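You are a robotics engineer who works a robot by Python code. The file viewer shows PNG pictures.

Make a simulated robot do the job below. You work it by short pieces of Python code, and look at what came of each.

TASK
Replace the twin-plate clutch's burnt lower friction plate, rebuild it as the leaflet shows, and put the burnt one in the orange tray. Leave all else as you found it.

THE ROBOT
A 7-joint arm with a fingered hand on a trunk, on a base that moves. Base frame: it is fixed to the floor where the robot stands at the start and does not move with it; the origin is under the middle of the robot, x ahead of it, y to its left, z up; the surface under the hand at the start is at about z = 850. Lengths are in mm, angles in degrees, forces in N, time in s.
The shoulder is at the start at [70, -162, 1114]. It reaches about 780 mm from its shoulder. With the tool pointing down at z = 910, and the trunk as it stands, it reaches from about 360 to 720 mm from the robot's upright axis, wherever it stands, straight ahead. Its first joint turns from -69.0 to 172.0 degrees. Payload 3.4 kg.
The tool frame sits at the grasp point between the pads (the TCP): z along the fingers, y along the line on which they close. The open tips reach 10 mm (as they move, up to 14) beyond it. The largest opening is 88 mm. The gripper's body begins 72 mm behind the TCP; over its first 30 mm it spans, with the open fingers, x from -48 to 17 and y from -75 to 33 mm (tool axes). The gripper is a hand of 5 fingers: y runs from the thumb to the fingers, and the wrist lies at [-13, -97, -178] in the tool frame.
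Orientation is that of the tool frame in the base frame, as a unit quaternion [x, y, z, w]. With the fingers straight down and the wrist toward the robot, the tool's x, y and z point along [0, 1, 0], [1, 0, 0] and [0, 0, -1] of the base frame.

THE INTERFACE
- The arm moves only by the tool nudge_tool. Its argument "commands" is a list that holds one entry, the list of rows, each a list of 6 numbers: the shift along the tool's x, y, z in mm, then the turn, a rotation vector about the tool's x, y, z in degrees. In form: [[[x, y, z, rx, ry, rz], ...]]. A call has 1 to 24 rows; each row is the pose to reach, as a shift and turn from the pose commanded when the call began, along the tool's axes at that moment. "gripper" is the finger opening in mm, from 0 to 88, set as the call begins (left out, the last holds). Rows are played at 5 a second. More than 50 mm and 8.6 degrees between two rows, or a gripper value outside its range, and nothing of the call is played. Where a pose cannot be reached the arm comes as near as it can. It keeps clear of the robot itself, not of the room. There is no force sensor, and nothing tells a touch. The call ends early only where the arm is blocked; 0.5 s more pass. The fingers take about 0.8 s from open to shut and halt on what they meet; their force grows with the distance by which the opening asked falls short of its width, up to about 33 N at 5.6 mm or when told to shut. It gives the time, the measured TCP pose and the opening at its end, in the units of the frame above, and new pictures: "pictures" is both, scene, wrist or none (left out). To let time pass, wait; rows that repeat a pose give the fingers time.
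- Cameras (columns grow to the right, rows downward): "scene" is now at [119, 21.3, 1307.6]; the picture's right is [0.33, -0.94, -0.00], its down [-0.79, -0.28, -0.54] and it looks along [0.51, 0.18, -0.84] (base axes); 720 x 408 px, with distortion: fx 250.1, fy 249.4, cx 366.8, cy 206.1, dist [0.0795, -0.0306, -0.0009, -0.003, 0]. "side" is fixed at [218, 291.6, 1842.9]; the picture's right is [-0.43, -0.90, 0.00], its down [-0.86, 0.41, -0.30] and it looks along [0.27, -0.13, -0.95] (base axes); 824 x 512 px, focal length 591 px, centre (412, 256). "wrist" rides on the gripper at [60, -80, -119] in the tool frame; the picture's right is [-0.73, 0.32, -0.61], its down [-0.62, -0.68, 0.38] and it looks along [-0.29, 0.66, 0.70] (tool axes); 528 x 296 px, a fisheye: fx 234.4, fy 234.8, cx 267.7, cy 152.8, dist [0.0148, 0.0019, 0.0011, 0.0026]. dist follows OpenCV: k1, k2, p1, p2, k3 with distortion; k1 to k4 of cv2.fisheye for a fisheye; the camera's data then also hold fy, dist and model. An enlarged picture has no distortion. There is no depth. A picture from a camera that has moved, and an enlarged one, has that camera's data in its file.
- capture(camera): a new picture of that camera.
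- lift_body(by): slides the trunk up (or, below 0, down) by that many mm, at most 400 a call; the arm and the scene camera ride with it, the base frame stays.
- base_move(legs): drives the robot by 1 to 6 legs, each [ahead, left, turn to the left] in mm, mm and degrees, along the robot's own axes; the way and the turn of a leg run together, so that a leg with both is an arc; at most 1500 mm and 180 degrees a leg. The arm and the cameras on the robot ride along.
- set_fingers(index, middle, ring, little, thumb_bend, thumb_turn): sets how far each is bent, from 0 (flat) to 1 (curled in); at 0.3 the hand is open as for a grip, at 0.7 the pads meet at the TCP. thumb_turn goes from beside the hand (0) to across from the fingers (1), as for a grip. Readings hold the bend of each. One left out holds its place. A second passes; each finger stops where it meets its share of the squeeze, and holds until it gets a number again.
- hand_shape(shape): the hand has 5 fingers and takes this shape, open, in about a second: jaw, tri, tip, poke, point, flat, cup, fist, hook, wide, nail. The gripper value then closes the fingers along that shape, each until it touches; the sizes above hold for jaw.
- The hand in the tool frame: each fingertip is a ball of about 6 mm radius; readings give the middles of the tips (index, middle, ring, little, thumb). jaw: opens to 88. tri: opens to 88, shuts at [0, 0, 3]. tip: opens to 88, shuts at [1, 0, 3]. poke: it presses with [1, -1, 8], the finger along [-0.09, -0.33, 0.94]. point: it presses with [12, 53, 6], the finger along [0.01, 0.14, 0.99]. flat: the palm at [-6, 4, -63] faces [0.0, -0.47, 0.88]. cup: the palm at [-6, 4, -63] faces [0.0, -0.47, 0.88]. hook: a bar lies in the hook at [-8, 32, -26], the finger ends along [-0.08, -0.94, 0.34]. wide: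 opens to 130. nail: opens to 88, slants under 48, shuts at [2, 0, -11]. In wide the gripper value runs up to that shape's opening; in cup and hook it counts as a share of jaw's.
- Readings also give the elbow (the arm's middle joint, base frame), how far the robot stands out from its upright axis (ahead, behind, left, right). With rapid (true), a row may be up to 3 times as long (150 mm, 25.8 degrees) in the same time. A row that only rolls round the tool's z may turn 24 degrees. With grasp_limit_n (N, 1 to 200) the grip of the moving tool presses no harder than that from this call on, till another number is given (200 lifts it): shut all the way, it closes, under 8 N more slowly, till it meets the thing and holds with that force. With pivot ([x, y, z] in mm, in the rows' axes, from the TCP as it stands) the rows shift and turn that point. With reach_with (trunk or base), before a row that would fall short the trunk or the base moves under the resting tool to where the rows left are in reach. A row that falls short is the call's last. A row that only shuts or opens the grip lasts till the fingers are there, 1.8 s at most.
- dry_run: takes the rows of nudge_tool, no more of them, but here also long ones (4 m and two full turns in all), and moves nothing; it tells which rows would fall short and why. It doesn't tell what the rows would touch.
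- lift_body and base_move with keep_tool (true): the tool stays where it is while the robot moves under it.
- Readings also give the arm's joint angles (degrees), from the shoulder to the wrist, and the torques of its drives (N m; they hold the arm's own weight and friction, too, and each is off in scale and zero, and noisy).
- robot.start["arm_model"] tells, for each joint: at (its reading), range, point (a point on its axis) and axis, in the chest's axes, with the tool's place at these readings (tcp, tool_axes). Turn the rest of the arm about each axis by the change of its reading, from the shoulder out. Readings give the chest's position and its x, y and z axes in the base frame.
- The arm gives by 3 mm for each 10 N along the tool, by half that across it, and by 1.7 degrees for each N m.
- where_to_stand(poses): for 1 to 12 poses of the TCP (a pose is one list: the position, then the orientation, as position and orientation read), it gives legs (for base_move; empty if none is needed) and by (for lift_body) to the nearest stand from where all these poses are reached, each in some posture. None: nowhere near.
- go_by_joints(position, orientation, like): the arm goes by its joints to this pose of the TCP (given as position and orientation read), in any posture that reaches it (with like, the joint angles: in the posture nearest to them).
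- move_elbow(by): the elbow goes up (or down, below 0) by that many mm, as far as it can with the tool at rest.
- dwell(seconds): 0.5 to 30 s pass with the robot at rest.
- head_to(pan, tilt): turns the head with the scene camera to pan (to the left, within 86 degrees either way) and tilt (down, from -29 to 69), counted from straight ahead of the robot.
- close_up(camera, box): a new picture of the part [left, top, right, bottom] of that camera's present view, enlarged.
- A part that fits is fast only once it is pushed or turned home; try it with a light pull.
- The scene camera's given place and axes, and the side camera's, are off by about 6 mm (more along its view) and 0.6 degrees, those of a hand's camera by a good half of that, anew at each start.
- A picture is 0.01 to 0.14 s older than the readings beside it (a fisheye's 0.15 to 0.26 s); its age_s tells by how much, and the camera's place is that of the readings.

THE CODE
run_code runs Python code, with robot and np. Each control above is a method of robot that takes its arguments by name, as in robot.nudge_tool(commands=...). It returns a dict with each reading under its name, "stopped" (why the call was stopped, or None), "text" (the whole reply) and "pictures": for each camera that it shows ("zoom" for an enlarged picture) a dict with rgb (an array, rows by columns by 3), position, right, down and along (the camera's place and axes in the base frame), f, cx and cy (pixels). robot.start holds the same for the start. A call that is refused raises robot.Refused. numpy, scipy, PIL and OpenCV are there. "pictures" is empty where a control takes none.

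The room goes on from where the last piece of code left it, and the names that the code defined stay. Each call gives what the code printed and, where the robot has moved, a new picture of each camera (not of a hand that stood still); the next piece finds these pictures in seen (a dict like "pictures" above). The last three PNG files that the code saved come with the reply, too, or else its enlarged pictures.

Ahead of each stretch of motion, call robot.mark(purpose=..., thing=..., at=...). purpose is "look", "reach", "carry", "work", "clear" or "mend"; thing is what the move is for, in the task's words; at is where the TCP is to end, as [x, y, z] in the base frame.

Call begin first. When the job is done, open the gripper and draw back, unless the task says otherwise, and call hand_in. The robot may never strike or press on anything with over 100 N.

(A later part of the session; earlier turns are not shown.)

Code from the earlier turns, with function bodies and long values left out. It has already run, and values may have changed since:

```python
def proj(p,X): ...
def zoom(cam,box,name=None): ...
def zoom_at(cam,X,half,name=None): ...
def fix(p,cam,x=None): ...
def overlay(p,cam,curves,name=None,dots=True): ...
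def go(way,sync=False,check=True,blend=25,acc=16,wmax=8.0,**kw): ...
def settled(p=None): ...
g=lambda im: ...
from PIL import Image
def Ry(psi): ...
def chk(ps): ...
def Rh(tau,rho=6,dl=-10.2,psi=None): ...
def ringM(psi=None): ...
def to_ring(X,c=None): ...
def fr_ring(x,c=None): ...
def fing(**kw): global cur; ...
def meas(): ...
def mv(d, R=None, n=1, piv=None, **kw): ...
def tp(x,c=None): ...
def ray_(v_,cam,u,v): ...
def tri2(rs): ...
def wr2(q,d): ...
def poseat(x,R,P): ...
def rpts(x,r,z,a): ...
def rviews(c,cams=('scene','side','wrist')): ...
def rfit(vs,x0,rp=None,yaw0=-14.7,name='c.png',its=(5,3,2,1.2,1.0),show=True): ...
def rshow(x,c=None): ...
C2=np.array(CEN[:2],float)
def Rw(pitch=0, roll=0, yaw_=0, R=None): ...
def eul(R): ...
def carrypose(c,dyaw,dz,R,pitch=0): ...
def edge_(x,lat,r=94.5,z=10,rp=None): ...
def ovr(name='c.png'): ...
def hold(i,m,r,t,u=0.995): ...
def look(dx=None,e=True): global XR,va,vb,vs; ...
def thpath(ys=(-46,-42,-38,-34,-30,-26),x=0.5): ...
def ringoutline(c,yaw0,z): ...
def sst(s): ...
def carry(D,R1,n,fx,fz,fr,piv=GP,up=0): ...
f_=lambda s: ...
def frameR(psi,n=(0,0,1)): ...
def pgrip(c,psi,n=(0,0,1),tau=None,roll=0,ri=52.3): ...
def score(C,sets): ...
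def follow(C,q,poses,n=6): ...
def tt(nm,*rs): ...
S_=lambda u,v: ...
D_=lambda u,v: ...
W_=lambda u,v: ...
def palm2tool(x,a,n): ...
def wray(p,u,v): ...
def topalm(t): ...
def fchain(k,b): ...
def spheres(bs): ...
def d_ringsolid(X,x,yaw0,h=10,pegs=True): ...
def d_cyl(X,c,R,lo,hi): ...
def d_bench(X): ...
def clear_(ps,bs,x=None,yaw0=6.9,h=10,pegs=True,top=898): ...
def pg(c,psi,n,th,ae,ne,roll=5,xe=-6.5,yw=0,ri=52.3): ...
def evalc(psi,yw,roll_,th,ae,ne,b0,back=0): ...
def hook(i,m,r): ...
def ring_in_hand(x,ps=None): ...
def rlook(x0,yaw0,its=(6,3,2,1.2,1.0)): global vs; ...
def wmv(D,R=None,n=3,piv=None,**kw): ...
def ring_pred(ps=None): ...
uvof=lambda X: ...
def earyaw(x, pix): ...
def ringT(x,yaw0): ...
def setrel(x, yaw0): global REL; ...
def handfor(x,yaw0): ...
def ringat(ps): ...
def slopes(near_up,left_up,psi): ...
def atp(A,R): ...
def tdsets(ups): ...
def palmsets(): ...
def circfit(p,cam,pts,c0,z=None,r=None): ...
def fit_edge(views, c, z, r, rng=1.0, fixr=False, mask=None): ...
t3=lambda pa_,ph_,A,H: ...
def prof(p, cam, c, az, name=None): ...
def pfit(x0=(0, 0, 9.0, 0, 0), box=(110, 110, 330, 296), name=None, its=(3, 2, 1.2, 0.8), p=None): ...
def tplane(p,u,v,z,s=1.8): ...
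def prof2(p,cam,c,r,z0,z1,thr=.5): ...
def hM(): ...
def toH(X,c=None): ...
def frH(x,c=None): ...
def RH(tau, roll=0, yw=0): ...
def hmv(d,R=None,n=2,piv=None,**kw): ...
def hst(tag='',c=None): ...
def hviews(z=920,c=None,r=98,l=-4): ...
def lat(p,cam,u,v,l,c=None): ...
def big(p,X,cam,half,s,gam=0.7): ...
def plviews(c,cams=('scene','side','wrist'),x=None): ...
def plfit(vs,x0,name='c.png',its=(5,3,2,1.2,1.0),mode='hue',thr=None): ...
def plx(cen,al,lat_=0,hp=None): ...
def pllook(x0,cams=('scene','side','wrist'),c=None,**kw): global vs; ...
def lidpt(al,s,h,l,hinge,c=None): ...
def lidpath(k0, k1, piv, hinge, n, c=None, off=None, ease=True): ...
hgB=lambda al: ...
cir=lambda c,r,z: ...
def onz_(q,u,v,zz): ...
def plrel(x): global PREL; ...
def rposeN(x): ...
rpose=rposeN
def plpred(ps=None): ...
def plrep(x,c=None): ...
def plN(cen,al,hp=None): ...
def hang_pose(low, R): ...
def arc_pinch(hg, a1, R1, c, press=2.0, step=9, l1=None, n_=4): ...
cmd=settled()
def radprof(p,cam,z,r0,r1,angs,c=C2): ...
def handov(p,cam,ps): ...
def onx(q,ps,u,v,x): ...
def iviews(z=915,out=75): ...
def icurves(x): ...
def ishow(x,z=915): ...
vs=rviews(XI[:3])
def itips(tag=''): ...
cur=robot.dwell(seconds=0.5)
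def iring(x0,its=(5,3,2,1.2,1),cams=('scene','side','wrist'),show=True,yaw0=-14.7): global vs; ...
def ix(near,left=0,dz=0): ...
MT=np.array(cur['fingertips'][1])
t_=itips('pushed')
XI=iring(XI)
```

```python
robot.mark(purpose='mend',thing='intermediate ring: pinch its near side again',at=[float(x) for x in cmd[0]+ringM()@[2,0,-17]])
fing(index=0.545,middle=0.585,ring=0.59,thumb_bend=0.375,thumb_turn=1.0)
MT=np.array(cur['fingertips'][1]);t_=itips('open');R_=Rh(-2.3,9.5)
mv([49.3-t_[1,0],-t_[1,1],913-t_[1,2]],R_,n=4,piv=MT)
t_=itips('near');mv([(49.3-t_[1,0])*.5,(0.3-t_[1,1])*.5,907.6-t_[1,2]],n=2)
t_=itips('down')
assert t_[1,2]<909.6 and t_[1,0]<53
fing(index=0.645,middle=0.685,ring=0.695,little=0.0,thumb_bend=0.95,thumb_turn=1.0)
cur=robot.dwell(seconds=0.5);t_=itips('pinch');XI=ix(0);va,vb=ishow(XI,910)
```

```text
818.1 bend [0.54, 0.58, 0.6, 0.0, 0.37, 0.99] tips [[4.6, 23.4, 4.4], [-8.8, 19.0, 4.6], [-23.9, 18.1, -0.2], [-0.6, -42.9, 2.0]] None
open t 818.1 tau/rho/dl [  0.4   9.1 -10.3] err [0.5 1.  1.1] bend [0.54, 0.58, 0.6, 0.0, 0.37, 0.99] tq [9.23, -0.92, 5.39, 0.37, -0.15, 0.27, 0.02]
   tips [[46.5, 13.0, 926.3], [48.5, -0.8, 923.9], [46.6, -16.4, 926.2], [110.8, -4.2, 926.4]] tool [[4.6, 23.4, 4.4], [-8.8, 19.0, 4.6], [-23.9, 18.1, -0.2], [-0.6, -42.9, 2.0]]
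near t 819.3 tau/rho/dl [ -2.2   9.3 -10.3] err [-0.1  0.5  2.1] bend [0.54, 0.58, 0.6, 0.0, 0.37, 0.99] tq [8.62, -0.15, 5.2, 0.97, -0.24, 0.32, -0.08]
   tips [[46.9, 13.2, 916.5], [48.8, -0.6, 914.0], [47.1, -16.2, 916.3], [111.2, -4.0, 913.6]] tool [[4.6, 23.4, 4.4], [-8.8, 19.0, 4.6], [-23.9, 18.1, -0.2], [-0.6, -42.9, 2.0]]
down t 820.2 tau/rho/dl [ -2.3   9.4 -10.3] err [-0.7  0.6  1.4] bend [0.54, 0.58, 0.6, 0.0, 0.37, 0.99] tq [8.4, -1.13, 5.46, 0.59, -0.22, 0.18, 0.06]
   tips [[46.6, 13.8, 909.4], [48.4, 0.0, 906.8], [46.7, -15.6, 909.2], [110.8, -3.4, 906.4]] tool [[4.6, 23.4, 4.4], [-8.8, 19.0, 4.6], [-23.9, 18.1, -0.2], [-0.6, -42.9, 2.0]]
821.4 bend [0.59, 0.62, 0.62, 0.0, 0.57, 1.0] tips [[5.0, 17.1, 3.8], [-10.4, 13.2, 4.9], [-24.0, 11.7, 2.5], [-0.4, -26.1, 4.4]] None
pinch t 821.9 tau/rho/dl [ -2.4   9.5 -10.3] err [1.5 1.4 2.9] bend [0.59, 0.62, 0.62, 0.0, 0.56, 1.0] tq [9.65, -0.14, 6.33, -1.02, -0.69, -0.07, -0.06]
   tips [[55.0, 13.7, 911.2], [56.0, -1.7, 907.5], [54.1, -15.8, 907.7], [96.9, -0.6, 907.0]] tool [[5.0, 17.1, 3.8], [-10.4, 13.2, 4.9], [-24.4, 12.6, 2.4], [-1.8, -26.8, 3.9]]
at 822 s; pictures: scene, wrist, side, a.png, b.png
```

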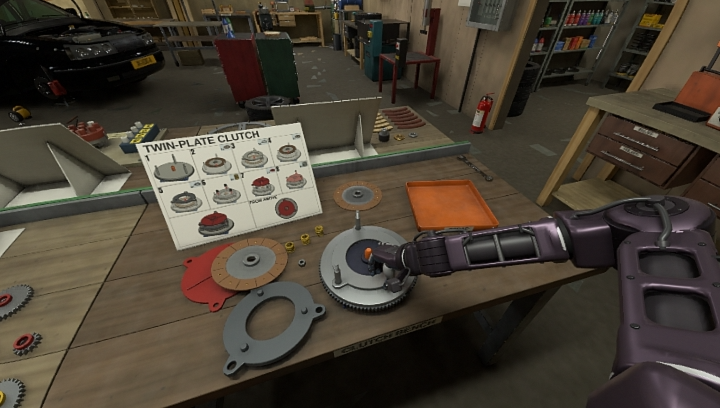

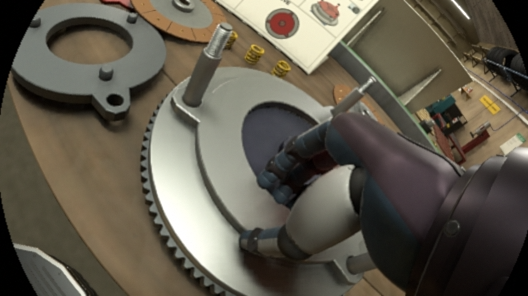

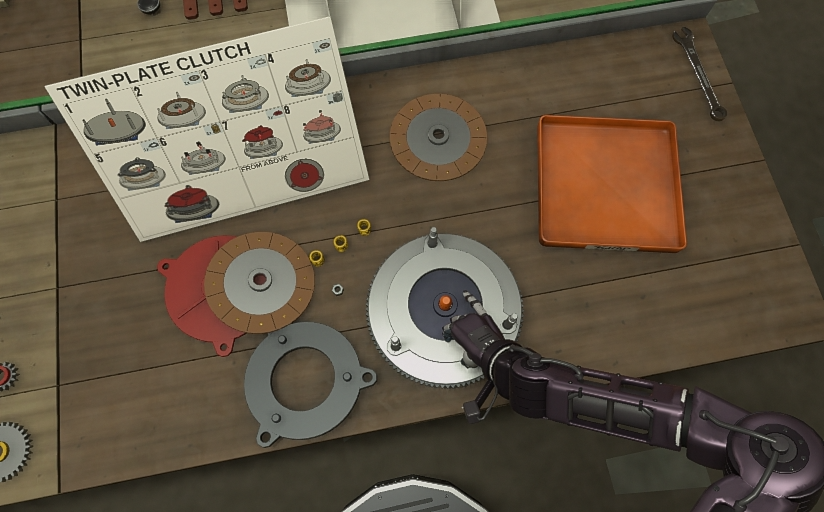

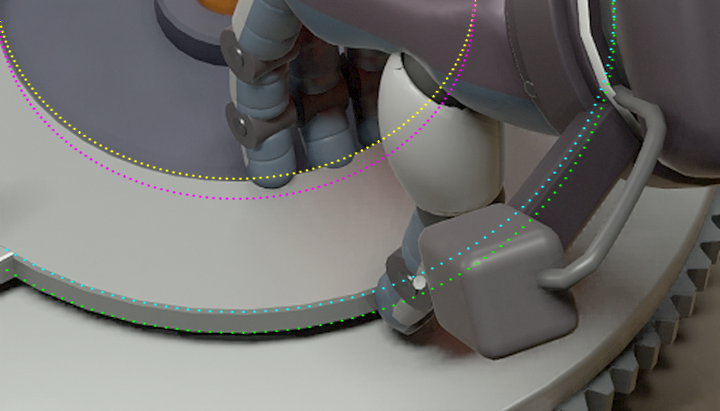

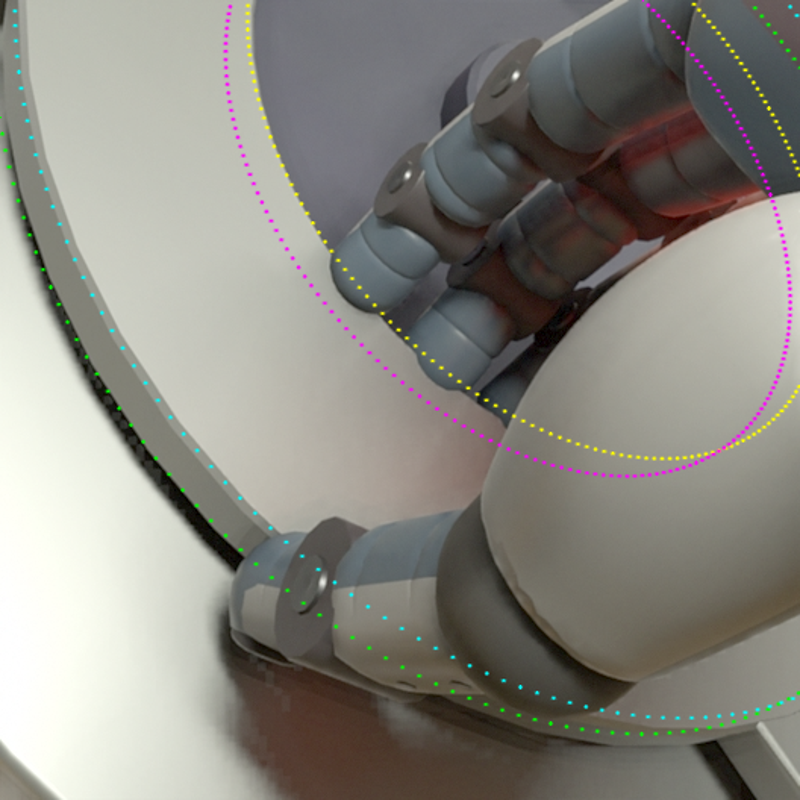

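```python
robot.mark(purpose='work',thing='intermediate ring: raise its near side and get the fingers under its inner edge',at=[float(x) for x in cmd[0]+[0,0,14]])
mv([0,0,0],Rh(-2.8,5.0),n=2,piv=[-14,13,4])
mv([0.5,-0.5,4.8],Rh(-2.8+5.2,5.0),n=8,piv=tp([-91,0,903.5]))
t_=itips('raised');XI=iring(ix(5));va,vb=ishow(XI,920)
```

```text
raised t 824.7 tau/rho/dl [  2.2   4.9 -10. ] err [-0.9  0.7  1.7] bend [0.7, 0.7, 0.73, 0.0, 0.81, 1.0] tq [9.86, -1.62, 5.22, -0.1, -0.09, 0.15, -0.06]
   tips [[61.0, 10.2, 928.7], [60.3, -3.4, 925.8], [63.4, -17.7, 929.7], [56.6, 4.2, 939.1]] tool [[4.3, 8.0, 1.6], [-9.5, 6.4, 3.3], [-22.6, 0.7, -1.6], [-1.4, 11.0, -9.4]]
 ring c [  1.3   1.1 910.5] near up 2.2 left up 0.8 820 0.29 tips r,h [[61.1, 15.7], [59.7, 13.1], [65.5, 17.0], [56.5, 26.3]]
at 825 s; pictures: scene, wrist, side, a.png, b.png
```

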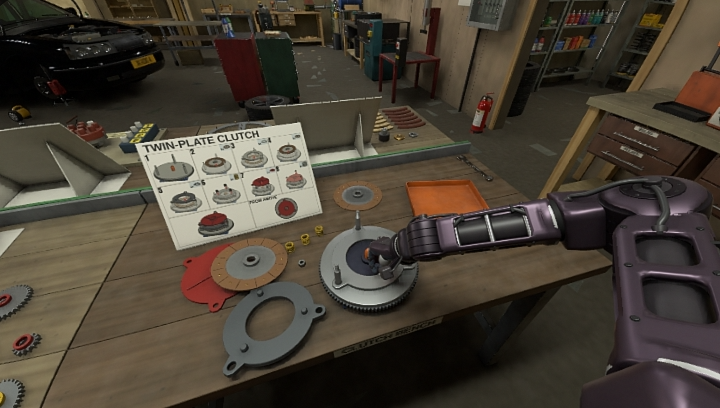

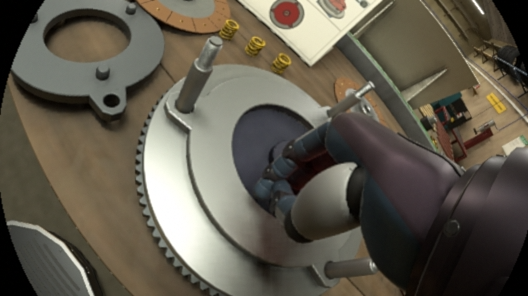

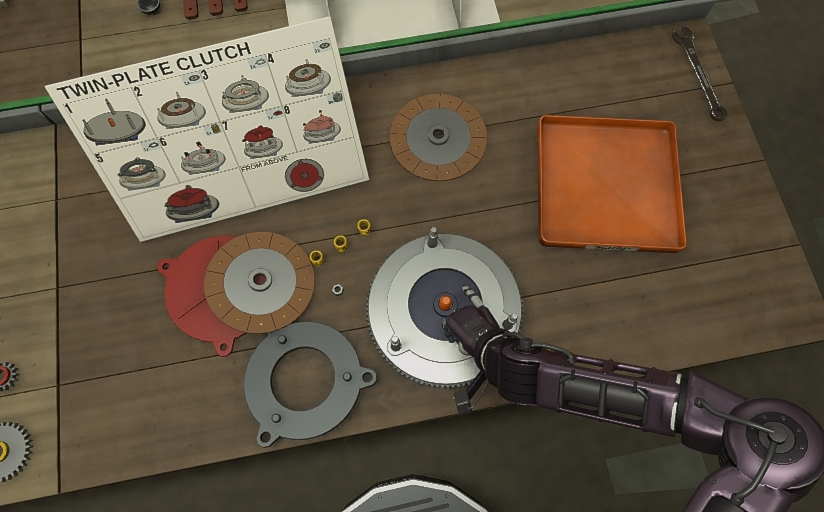

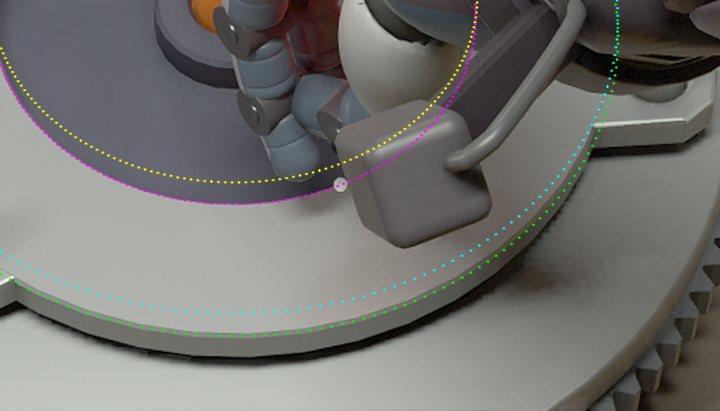

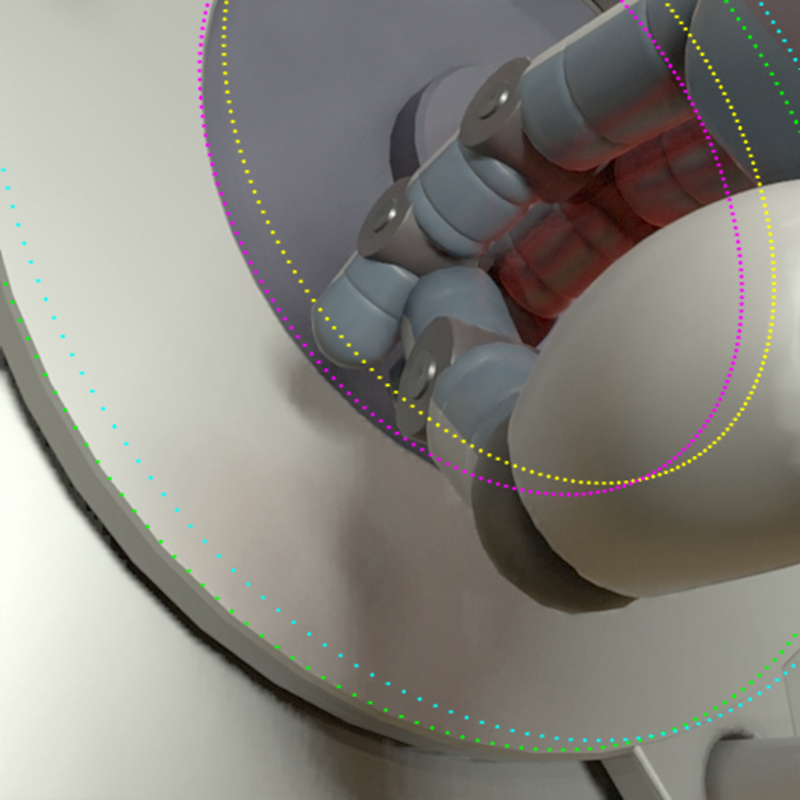

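```python
qw=fix(vb,'wrist');pw_=settled(vb);s_=800/vb['rgb'].shape[0];print(vb['rgb'].shape)
def J(u,v,x): return onx(qw,pw_,(u+.5)/s_-.5,(v+.5)/s_-.5,x)[0][1:]
def sl(a,b,sg): d=b-a;return round(float(np.degrees(np.arctan2(sg*d[0],d[1]))),0),round(float(np.linalg.norm(d)),1)
print('index: pip,dip,tip, slant of middle link, slant of distal link')
for nm,pip,dip,tip in(('b.56 free',(512,62),(408,160),(385,250)),('b.58 free',(514,66),(404,163),(380,255)),('b.63 free',(507,80),(396,187),(372,282)),('b.70 free',(494,103),(385,219),(358,322)),('b.63 load1',(494,113),(384,217),(367,297)),('b.59 load3',(508,82),(400,180),(374,272))):
    A_,B_,C_=J(*pip,13),J(*dip,11.5),J(*tip,4.8);print(nm,A_,B_,C_,sl(A_,B_,-1),sl(B_,C_,-1))
print('thumb: mcp, ip, tip')
for nm,mcp,ip,tip in(('.37 free',(530,625),(299,650),(262,662)),('.43 load1',(535,635),(292,620),(258,638)),('.56 load3',(528,615),(308,585),(280,590)),('.67 free',(540,540),(346,483),(338,457)),('.81 free',(570,505),(422,375),(452,320))):
    A_,B_,C_=J(*mcp,0),J(*ip,7),J(*tip,-.5);print(nm,A_,B_,C_,sl(A_,B_,1),sl(B_,C_,1))
for nm,X in(('thumb .37',[-3,-33.9,3.6]),('thumb .67',[-.5,-9.2,2.8]),('thumb .81',[-1.4,11,-9.4]),('index .7',[4.3,8,1.6]),('index .63',[5.3,14.1,2.7])): print(nm,((proj(qw,pw_[0]+pw_[1]@np.array(X))[0]+.5)*s_).round())
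```

```text
(528, 528, 3)
index: pip,dip,tip, slant of middle link, slant of distal link
b.56 free [ 32.9 -27.6] [27.  -7.4] [19.9  2.2] (16.0, 21.0) (36.0, 11.9)
b.58 free [ 31.6 -28.4] [26.8 -6.6] [19.3  3.1] (12.0, 22.3) (38.0, 12.3)
b.63 free [ 29.2 -28. ] [21.9 -7.2] [14.1  2.1] (19.0, 22.0) (40.0, 12.1)
b.70 free [ 25.5 -27. ] [15.8 -8. ] [7.  1.3] (27.0, 21.3) (43.0, 12.8)
b.63 load1 [ 23.2 -27.9] [16.4 -7.5] [11.3  1.7] (18.0, 21.5) (29.0, 10.5)
b.59 load3 [ 28.5 -28.4] [23.1 -7.5] [16.1  2.7] (14.0, 21.6) (34.0, 12.4)
thumb: mcp, ip, tip
.37 free [-36.2 -41.6] [-40.  -18.5] [-36.    1.6] (-9.0, 23.4) (11.0, 20.5)
.43 load1 [-37.1 -42.5] [-36.7 -15.1] [-33.1   4.6] (1.0, 27.4) (10.0, 20.0)
.56 load3 [-35.2 -41. ] [-33.2 -15.6] [-27.4   4. ] (5.0, 25.5) (16.0, 20.4)
.67 free [-28.1 -40.1] [-21.7 -15.4] [-9.9  2.7] (15.0, 25.5) (33.0, 21.6)
.81 free [-25.2 -43. ] [ -9.9 -22.7] [  6.5 -12.3] (37.0, 25.4) (58.0, 19.4)
thumb .37 [277. 656.]
thumb .67 [340. 453.]
thumb .81 [453. 303.]
index .7 [363. 319.]
index .63 [367. 282.]
at 825 s; pictures: none, as the robot has not moved
```

```python
robot.mark(purpose='mend',thing='intermediate ring: pinch its near side again',at=[float(x) for x in cmd[0]+ringM()@[-3,0,-19]])
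fing(index=0.575,middle=0.62,ring=0.625,thumb_bend=0.365,thumb_turn=1.0)
t_=itips('open');MT=np.array([-9,14.7,3.3]);R_=Rh(-3.3,6.5);print(cur['fingertips'])
pm,Rm=meas();m_=to_ring(pm+Rm@MT)
mv([49.3-m_[0],-m_[1],913-m_[2]],R_,n=4,piv=MT)
t_=itips('near');pm,Rm=meas();m_=to_ring(pm+Rm@MT);mv([(49.3-m_[0])*.5,(0.3-m_[1])*.5,907.0-m_[2]],n=2)
t_=itips('down')
assert t_[1,2]<909.6 and t_[1,0]<53
fing(index=0.68,middle=0.72,ring=0.725,little=0.0,thumb_bend=0.85,thumb_turn=1.0)
cur=robot.dwell(seconds=0.5);t_=itips('pinch');XI=ix(0);va,vb=ishow(XI,910)
```

```text
825.6 bend [0.57, 0.62, 0.62, 0.0, 0.36, 0.98] tips [[5.1, 20.5, 4.0], [-8.3, 14.2, 2.5], [-22.9, 14.9, 0.1], [-0.5, -43.4, 2.3]] None
open t 825.6 tau/rho/dl [  2.2   4.8 -10. ] err [-0.8  0.7  1.5] bend [0.57, 0.62, 0.62, 0.0, 0.36, 0.98] tq [9.31, -0.99, 5.37, 0.24, -0.18, 0.2, -0.02]
   tips [[49.0, 13.4, 925.9], [52.8, -1.0, 926.3], [49.6, -15.4, 927.4], [110.9, -3.3, 928.6]] tool [[5.1, 20.5, 4.0], [-8.3, 14.2, 2.5], [-22.9, 14.9, 0.1], [-0.5, -43.4, 2.3]]
[[5.1, 20.5, 4.0], [-8.3, 14.2, 2.5], [-22.9, 14.9, 0.1], [-45.8, 64.8, -30.5], [-0.5, -43.4, 2.3]]
near t 826.7 tau/rho/dl [ -3.1   6.5 -10.2] err [-1.  -0.2  1.1] bend [0.57, 0.62, 0.62, 0.0, 0.35, 0.98] tq [8.71, 0.32, 5.63, 0.72, -0.26, 0.21, 0.01]
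   tips [[45.9, 14.1, 913.7], [49.7, -0.3, 913.3], [46.5, -14.7, 914.3], [110.0, -1.7, 910.0]] tool [[5.1, 20.5, 4.0], [-8.3, 14.2, 2.5], [-22.9, 14.9, 0.1], [1.0, -45.5, 2.4]]
down t 827.5 tau/rho/dl [ -3.1   6.5 -10.2] err [-0.9  0.2  1.9] bend [0.57, 0.62, 0.62, 0.0, 0.35, 0.98] tq [8.64, -0.68, 5.41, 0.24, -0.31, 0.22, 0.03]
   tips [[46.2, 15.0, 908.9], [50.0, 0.7, 908.6], [46.7, -13.8, 909.5], [110.3, -0.8, 905.2]] tool [[5.1, 20.5, 4.0], [-8.3, 14.2, 2.5], [-22.9, 14.9, 0.1], [1.0, -45.5, 2.4]]
828.7 bend [0.62, 0.69, 0.71, 0.0, 0.36, 1.0] tips [[5.2, 12.6, 4.9], [-10.2, 8.3, 3.4], [-24.4, 6.3, -2.2], [-1.5, -31.0, 4.0]] None
pinch t 829.2 tau/rho/dl [ -3.1   6.2 -10.3] err [-0.9  0.4  3. ] bend [0.61, 0.68, 0.71, 0.0, 0.36, 1.0] tq [8.38, -0.15, 4.39, 0.48, -0.09, 0.1, 0.06]
   tips [[54.2, 14.7, 908.0], [55.7, -1.4, 908.7], [55.5, -13.4, 911.6], [96.2, 1.1, 905.1]] tool [[5.9, 12.4, 5.5], [-9.5, 8.1, 3.0], [-21.0, 6.4, -1.1], [0.1, -31.5, 4.7]]
at 829 s; pictures: scene, wrist, side, a.png, b.png
```

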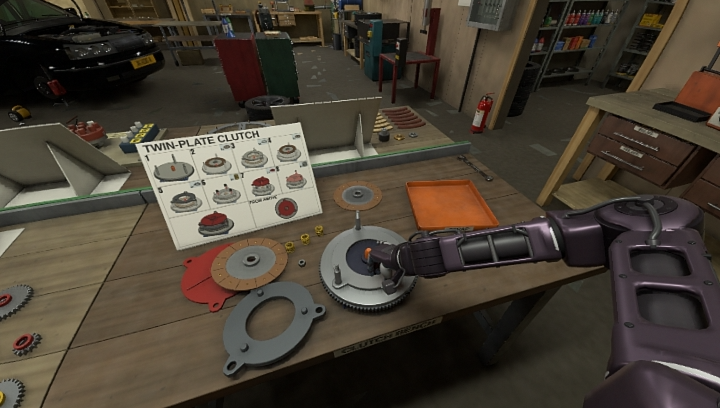

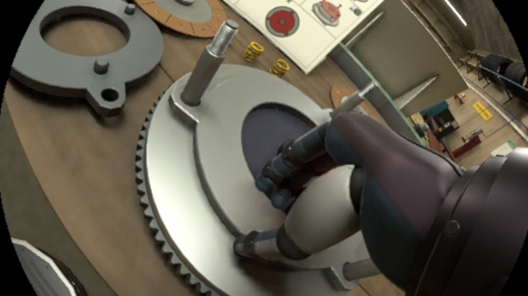

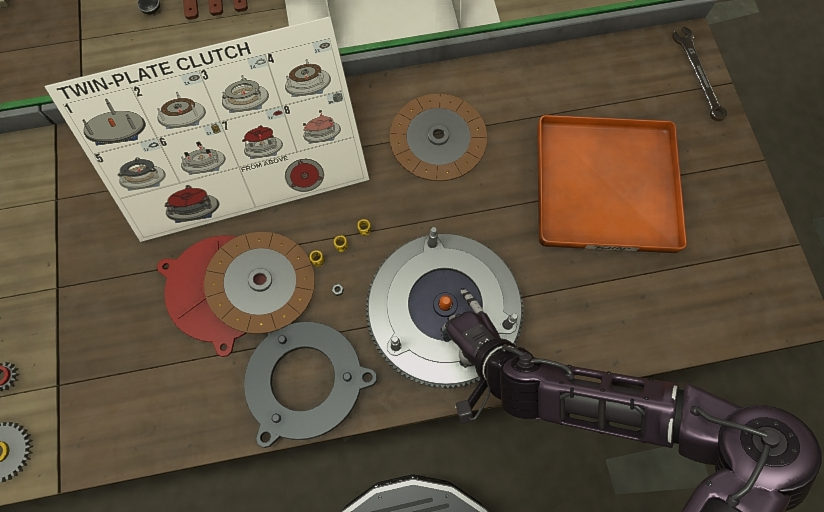

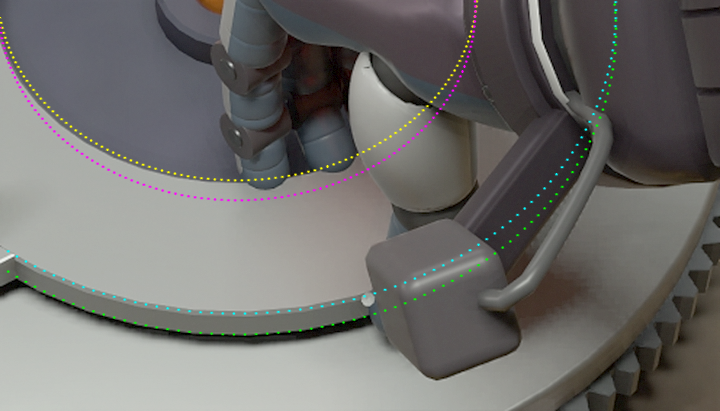

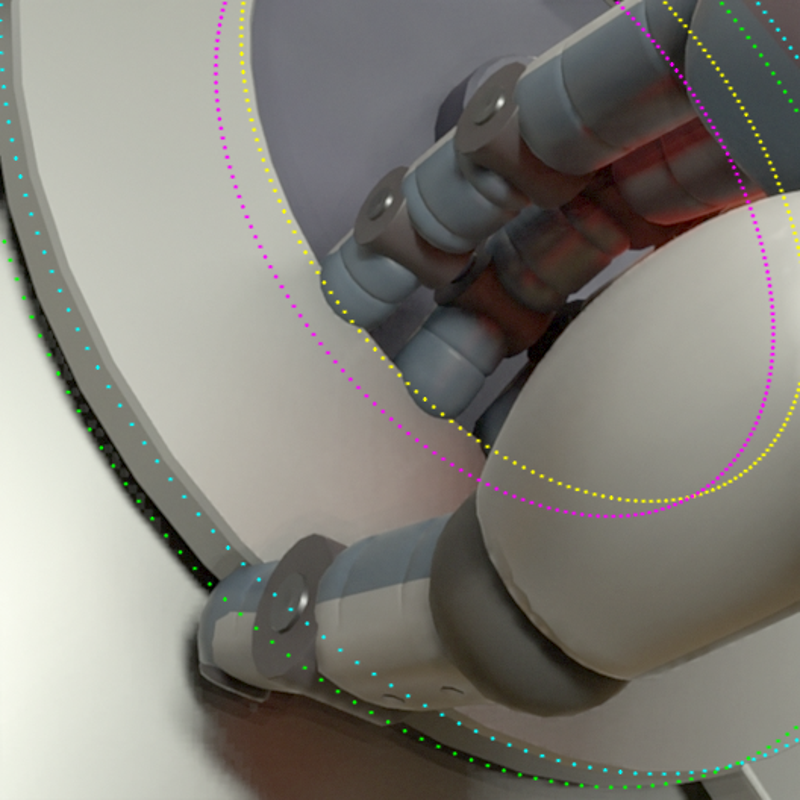

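```python
robot.mark(purpose='work',thing='intermediate ring: raise its near side and get the fingers under its inner edge',at=[float(x) for x in cmd[0]+[0,0,12]])
mv([-0.5,0,0],Rh(-3.3,9.0),n=1,piv=[3,12,5])
mv([0,0,4.0],Rh(-3.3+2.3,9.0),n=5,piv=tp([-91,0,903.5]))
t_=itips('half');XI=iring(ix(2.3),its=(7,4,2,1.2,1));va,vb=ishow(XI,915)
```

```text
half t 831.5 tau/rho/dl [ -0.5   9.2 -10.2] err [9.6 1.3 0.1] bend [0.72, 0.76, 0.73, 0.0, 0.62, 1.0] tq [14.75, -0.05, 9.64, -5.06, -2.28, -0.04, -0.25]
   tips [[74.4, 13.6, 918.2], [80.0, -2.9, 922.3], [70.4, -14.4, 918.8], [92.4, 1.3, 915.2]] tool [[6.2, 2.0, 2.0], [-8.1, -6.3, -4.7], [-21.6, 1.0, -3.1], [-3.0, -18.0, 2.8]]
 ring c [ -0.8   0.3 901.7] near up -0.5 left up 0.3 1017 0.22 tips r,h [[76.2, 17.1], [80.7, 21.3], [72.5, 17.8], [93.0, 14.3]]
at 832 s; pictures: scene, wrist, side, a.png, b.png
```

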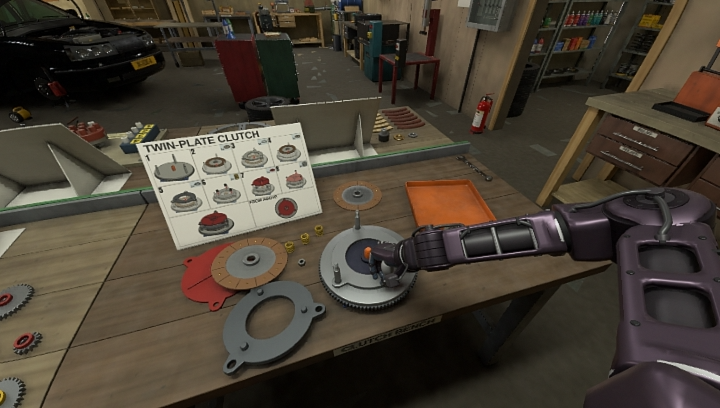

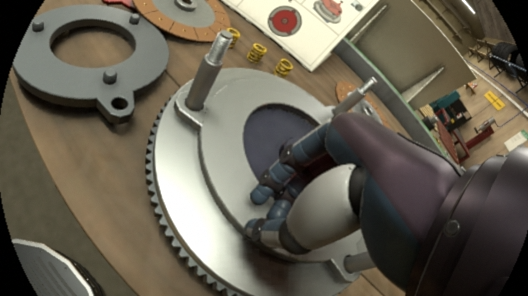

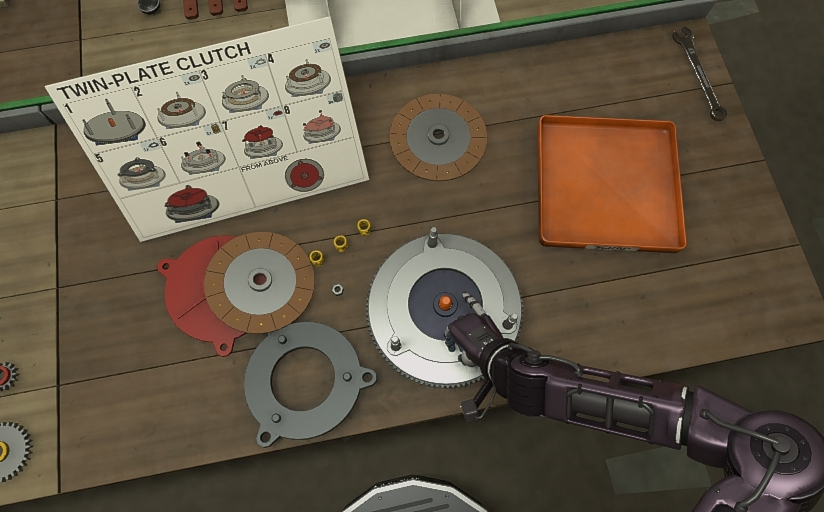

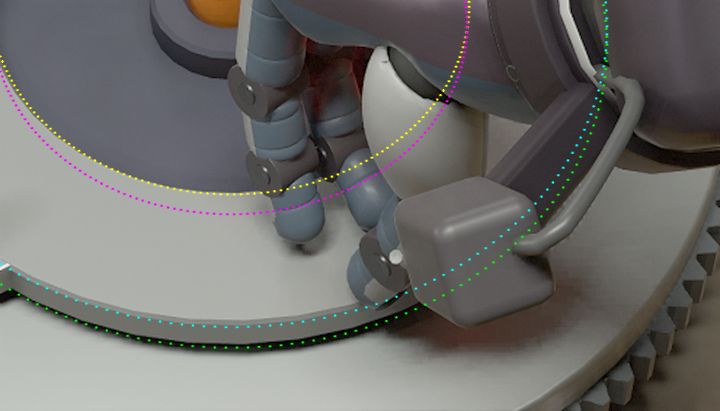

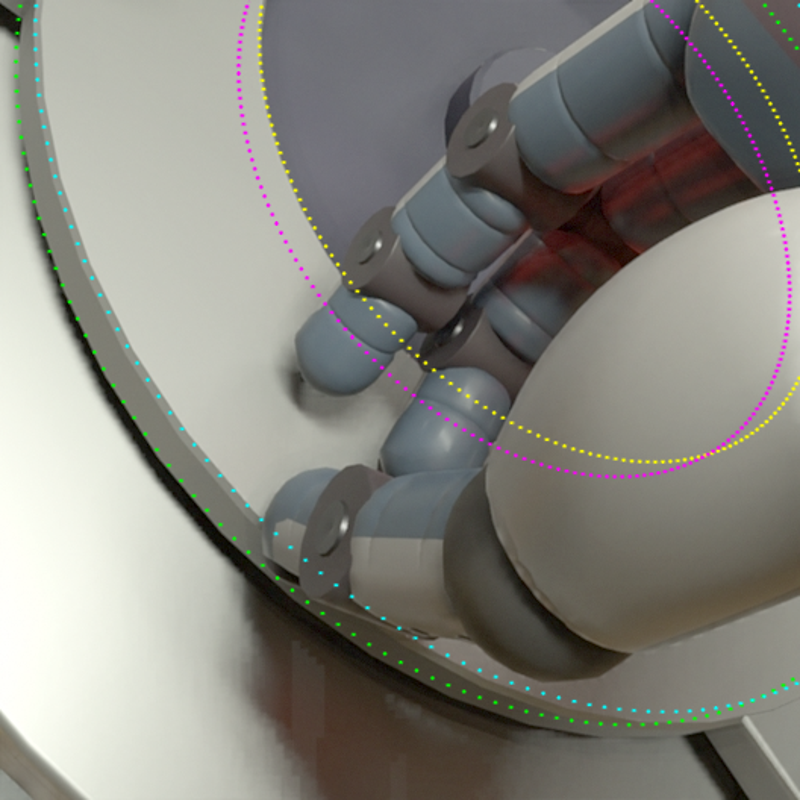

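```python
HP=45.0
R_=RH(14,-3);HK=np.array([-21.5,-9,-11.])
Ph=frH([110,-10,930])-R_@HK
robot.mark(purpose='mend',thing='intermediate ring: nail under its rim',at=[float(x) for x in Ph-[0,0,22]])
print(chk([(cmd[0]+[0,0,45],Ry(10)),(Ph+[0,0,35],R_),(Ph-[0,0,23],R_),(Ph+hM()@[-45,0,-15],RH(-22)),(Ph+hM()@[-60,0,-45],RH(0)),(Ph+hM()@[-60,0,50],RH(-15))]))
fing(thumb_bend=0.3,thumb_turn=1.0)
ok=go([(cmd[0]+[0,0,52],Rh(2,4),22,22),(Ph+[0,0,40],R_,28)])
fing(index=0.0,middle=0.0,ring=0.785,little=0.0,thumb_bend=0.0,thumb_turn=1.0)
ok=go([(Ph-[0,0,6],R_,10)],acc=6)
t_=hst('hover')
def hring(x0,its=(5,3,2,1.2,1),cams=('scene','side','wrist'),show=True,yaw0=-14.7,c=None):
    global vs
    vs=rviews(np.array(x0)[:3],cams);x,n_,e_=rfit(vs,x0,yaw0=yaw0,its=its,show=show)
    cc,R=rpose(x);n=R[:,2]@hM();pm,Rm=meas();tq=(pm+np.array(cur['fingertips'])@Rm.T-cc)@R
    print(' ring c',toH(cc,c).round(1),'grip side up %.1f left up %.1f'%(np.degrees(np.arctan2(-n[0],n[2])),np.degrees(np.arctan2(-n[1],n[2]))),n_,round(e_,2),'tips r,h',[[round(float(np.hypot(*t[:2])),1),round(float(t[2]),1)] for t in tq[[0,1,2,4]]]);return x
def hx(up,left=0,dz=0): return plx([*C2[:2],903.5+91.3*np.sin(np.radians(np.hypot(up,left)))+dz],up,left)
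def hshow(x,r=85,z=915,half=14,c=None,box=(215,130,345,260)):
    a=zoom_at('scene',frH([r,0,z],c),half);b=zoom('wrist',list(box))
    Image.fromarray(overlay(dict(a,rgb=g(a['rgb'])),'scene',icurves(x))).resize((1260,720),Image.BICUBIC).save('a.png');Image.fromarray(overlay(dict(b,rgb=g(b['rgb'])),'wrist',icurves(x))).resize((700,700),Image.BICUBIC).save('b.png');return a,b
XI=hx(0);va,vb=hshow(XI,r=100,z=915,half=11)
```

```text
ok
832.9 bend [0.72, 0.76, 0.72, 0.0, 0.34, 0.98] tips [[6.2, 2.0, 2.0], [-8.1, -6.3, -4.7], [-22.3, 2.8, -3.4], [0.5, -51.4, 1.1]] None
t 835.6 tcp [469.03 241.18 958.79] yaw 45.7 tilt [-11.78  -7.6 ] err [1.4  0.79 0.5 ] (end [-0.13  1.11 -0.29] ) gap 37.9 q [93.2, 22.5, -110.0, 64.8, 112.9, -53.8, -22.8] tq [15.42, -0.18, 4.82, -0.95, 0.2, 0.32, 0.06]
836.9 bend [0.28, 0.22, 0.78, 0.0, 0.01, 0.96] tips [[6.3, 51.6, 0.4], [-9.6, 61.9, 2.6], [-20.5, -8.2, -13.2], [2.1, -64.7, -6.6]] None
t 838.6 tcp [467.64 241.92 913.23] yaw 45.7 tilt [-11.9   -7.55] err [0.01 1.53 0.94] (end [0.67 1.21 0.01] ) gap 130.7 q [88.2, 20.9, -111.3, 61.5, 112.5, -49.6, -25.2] tq [15.17, 0.1, 4.91, -0.82, 0.15, 0.29, 0.03]
hover t 838.6 err [1.2 0.7 0.5] bend [0.01, 0.0, 0.78, 0.0, 0.0, 0.97] tq [15.17, 0.1, 4.91, -0.82, 0.15, 0.29]
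   tips [[198.1, 23.3, 911.9], [207.8, 4.0, 905.9], [112.5, -8.4, 926.4], [54.9, 13.9, 934.2]] tool [[10.4, 78.8, -18.1], [-9.2, 89.4, -15.6], [-20.5, -8.2, -13.2], [2.2, -65.7, -5.7]]
at 839 s; pictures: scene, wrist, side, a.png, b.png
```

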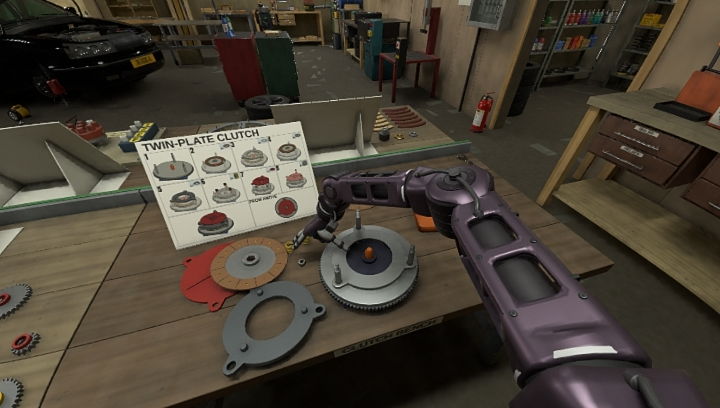

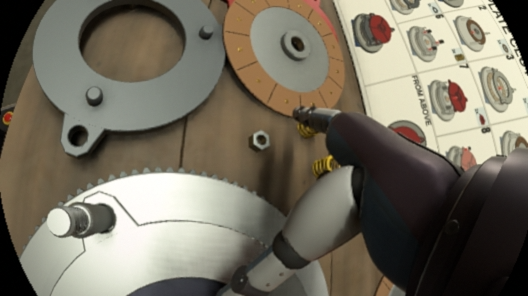

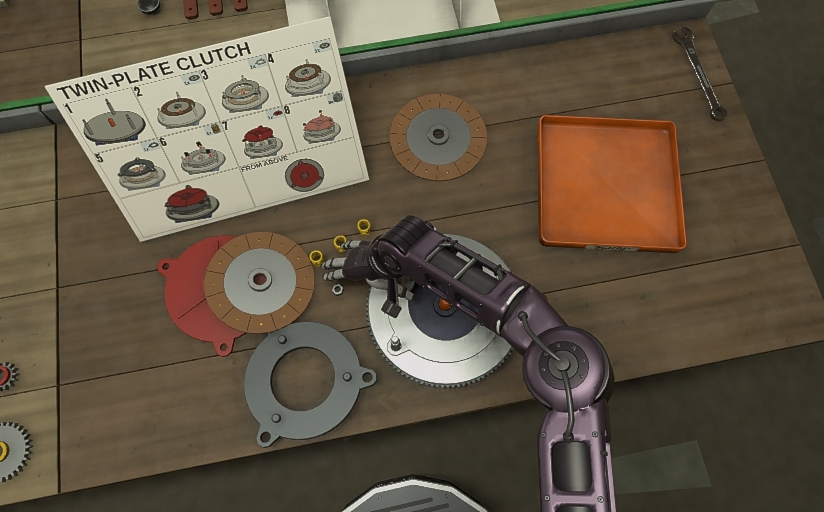

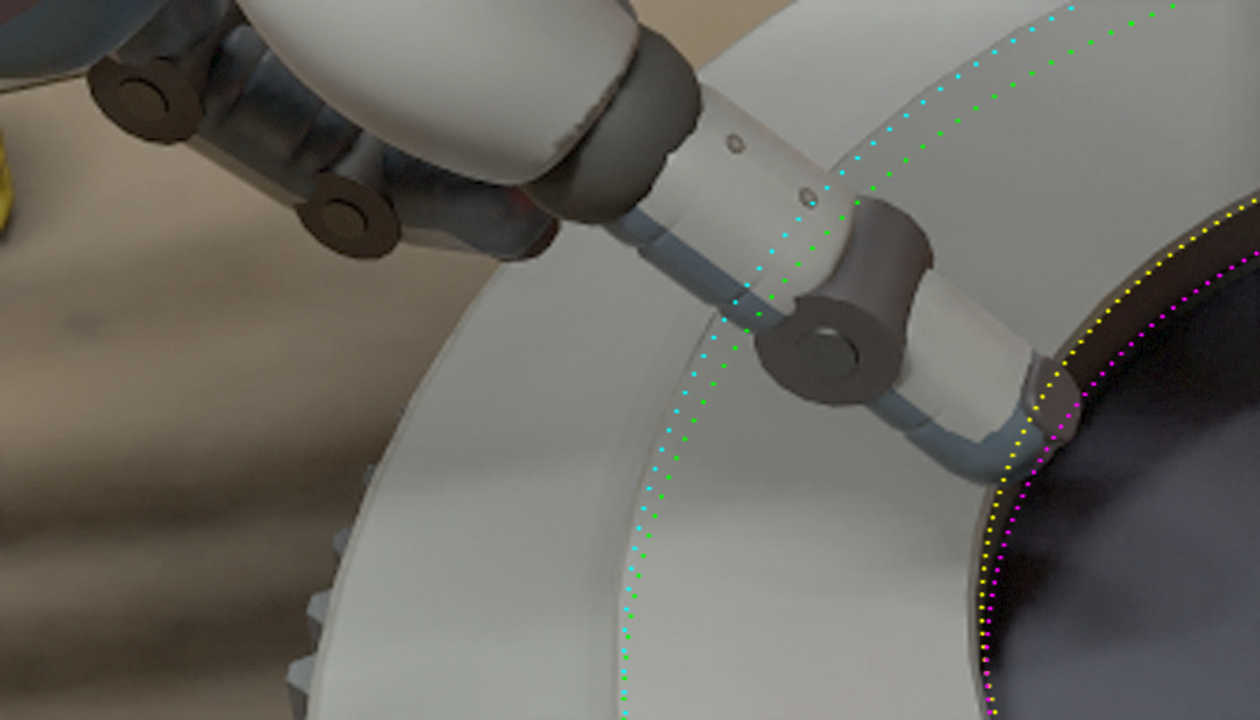

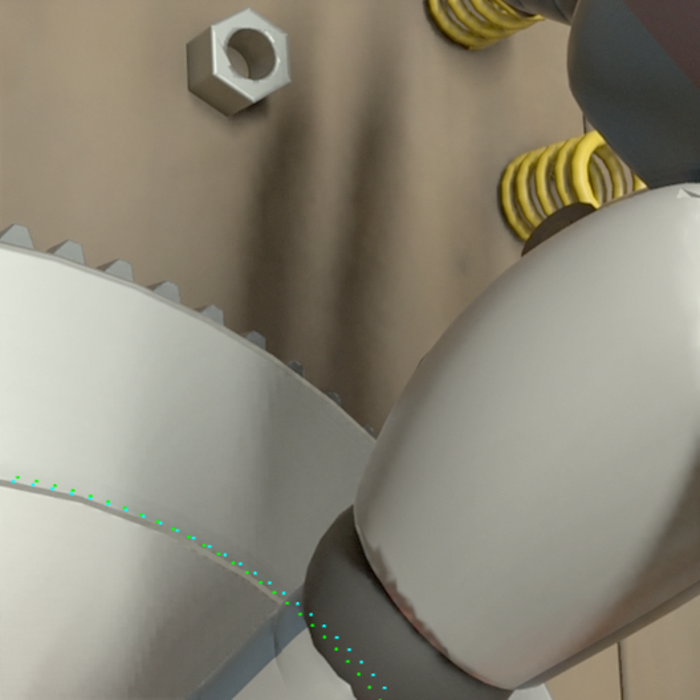

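```python
robot.mark(purpose='reach',thing='intermediate ring: nail under its rim',at=[float(x) for x in cmd[0]+hM()@[-24,-11,-19]])
hmv([104-t_[2,0],-19-t_[2,1],907.2-t_[2,2]],n=5);t_=hst('beside')
hmv([87-t_[2,0],(-19-t_[2,1])*.5,(906.8-t_[2,2])*.8-0.5],n=5);t_=hst('pull')
va,vb=hshow(XI,r=97,z=908,half=9)
```

```text
beside t 840.1 err [0.5 0.9 0.6] bend [0.0, 0.0, 0.78, 0.0, 0.0, 0.97] tq [15.45, 0.13, 4.68, -0.58, 0.22, 0.3]
   tips [[191.7, 12.3, 894.5], [198.6, -6.4, 886.9], [103.3, -18.8, 907.3], [45.7, 3.5, 915.0]] tool [[9.9, 81.1, -20.3], [-9.2, 89.4, -15.6], [-20.5, -8.2, -13.2], [2.2, -65.7, -5.7]]
pull t 841.6 err [7.8 1.8 2.8] bend [0.0, 0.0, 0.77, 0.0, 0.0, 0.97] tq [11.43, 4.75, 0.87, -1.77, -0.4, -2.29]
   tips [[182.6, 13.9, 895.8], [189.7, -4.8, 888.3], [98.0, -18.7, 905.6], [36.6, 3.8, 916.2]] tool [[9.9, 81.1, -20.3], [-9.2, 89.4, -15.6], [-21.4, -4.0, -11.2], [2.2, -65.7, -5.7]]
at 842 s; pictures: scene, wrist, side, a.png, b.png
```

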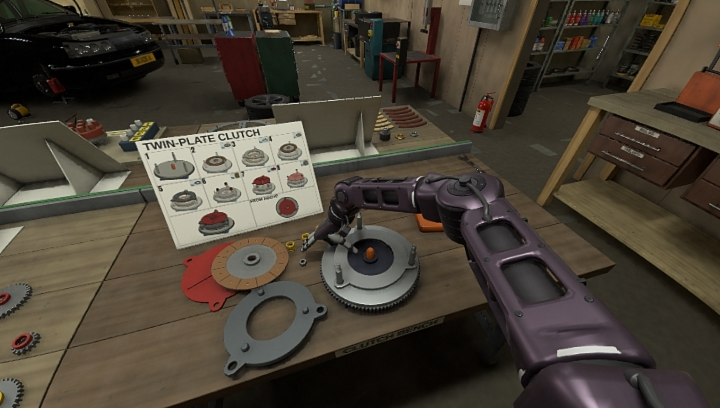

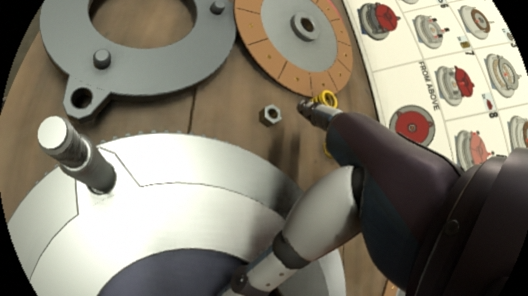

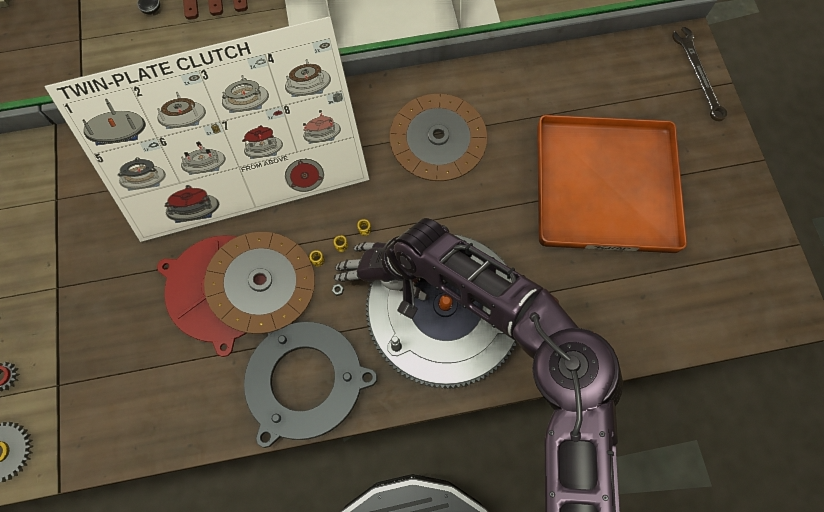

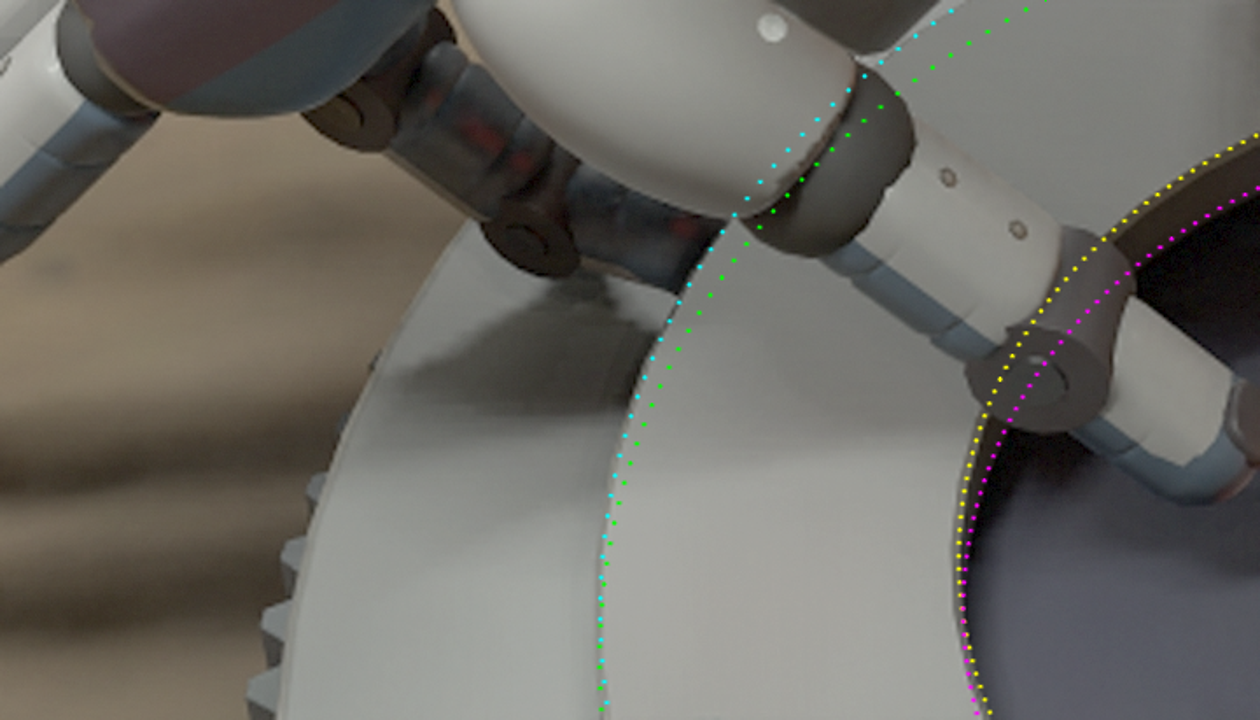

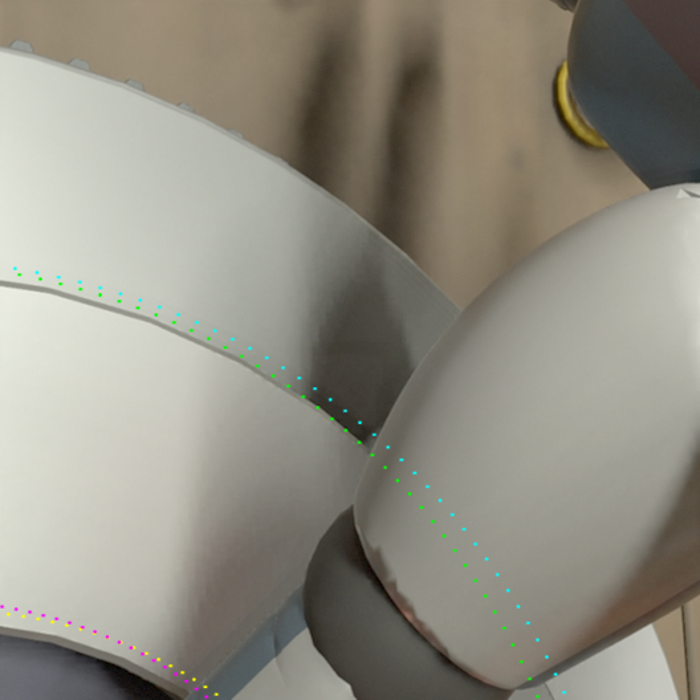

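```python
print(lat(va,'scene',527/1.75,243/1.75,-12.3))
robot.mark(purpose='work',thing='intermediate ring: raise its rim',at=[float(x) for x in cmd[0]+[0,0,22]])
hmv([-1,0,14],n=7);t_=hst('lift')
XI=hring(hx(2.3),its=(7,4,2,1.2,1));va,vb=hshow(XI,r=97,z=915,half=9)
```

```text
[112.  -12.3 909. ]
lift t 843.5 err [ 0.7 -0.9  1.3] bend [0.0, 0.0, 0.78, 0.0, 0.0, 0.97] tq [15.17, -0.22, 4.95, -0.62, 0.2, 0.32]
   tips [[174.6, 10.4, 908.2], [181.6, -8.4, 900.6], [86.3, -21.1, 920.9], [28.6, 1.6, 928.9]] tool [[9.9, 81.1, -20.3], [-9.2, 89.4, -15.6], [-20.9, -8.1, -13.0], [2.2, -65.7, -5.7]]
 ring c [ -0.4  -0.6 905.6] grip side up 0.0 left up -4.1 731 0.27 tips r,h [[175.4, 3.3], [182.1, -5.6], [89.3, 13.7], [29.1, 23.4]]
at 843 s; pictures: scene, wrist, side, a.png, b.png
```

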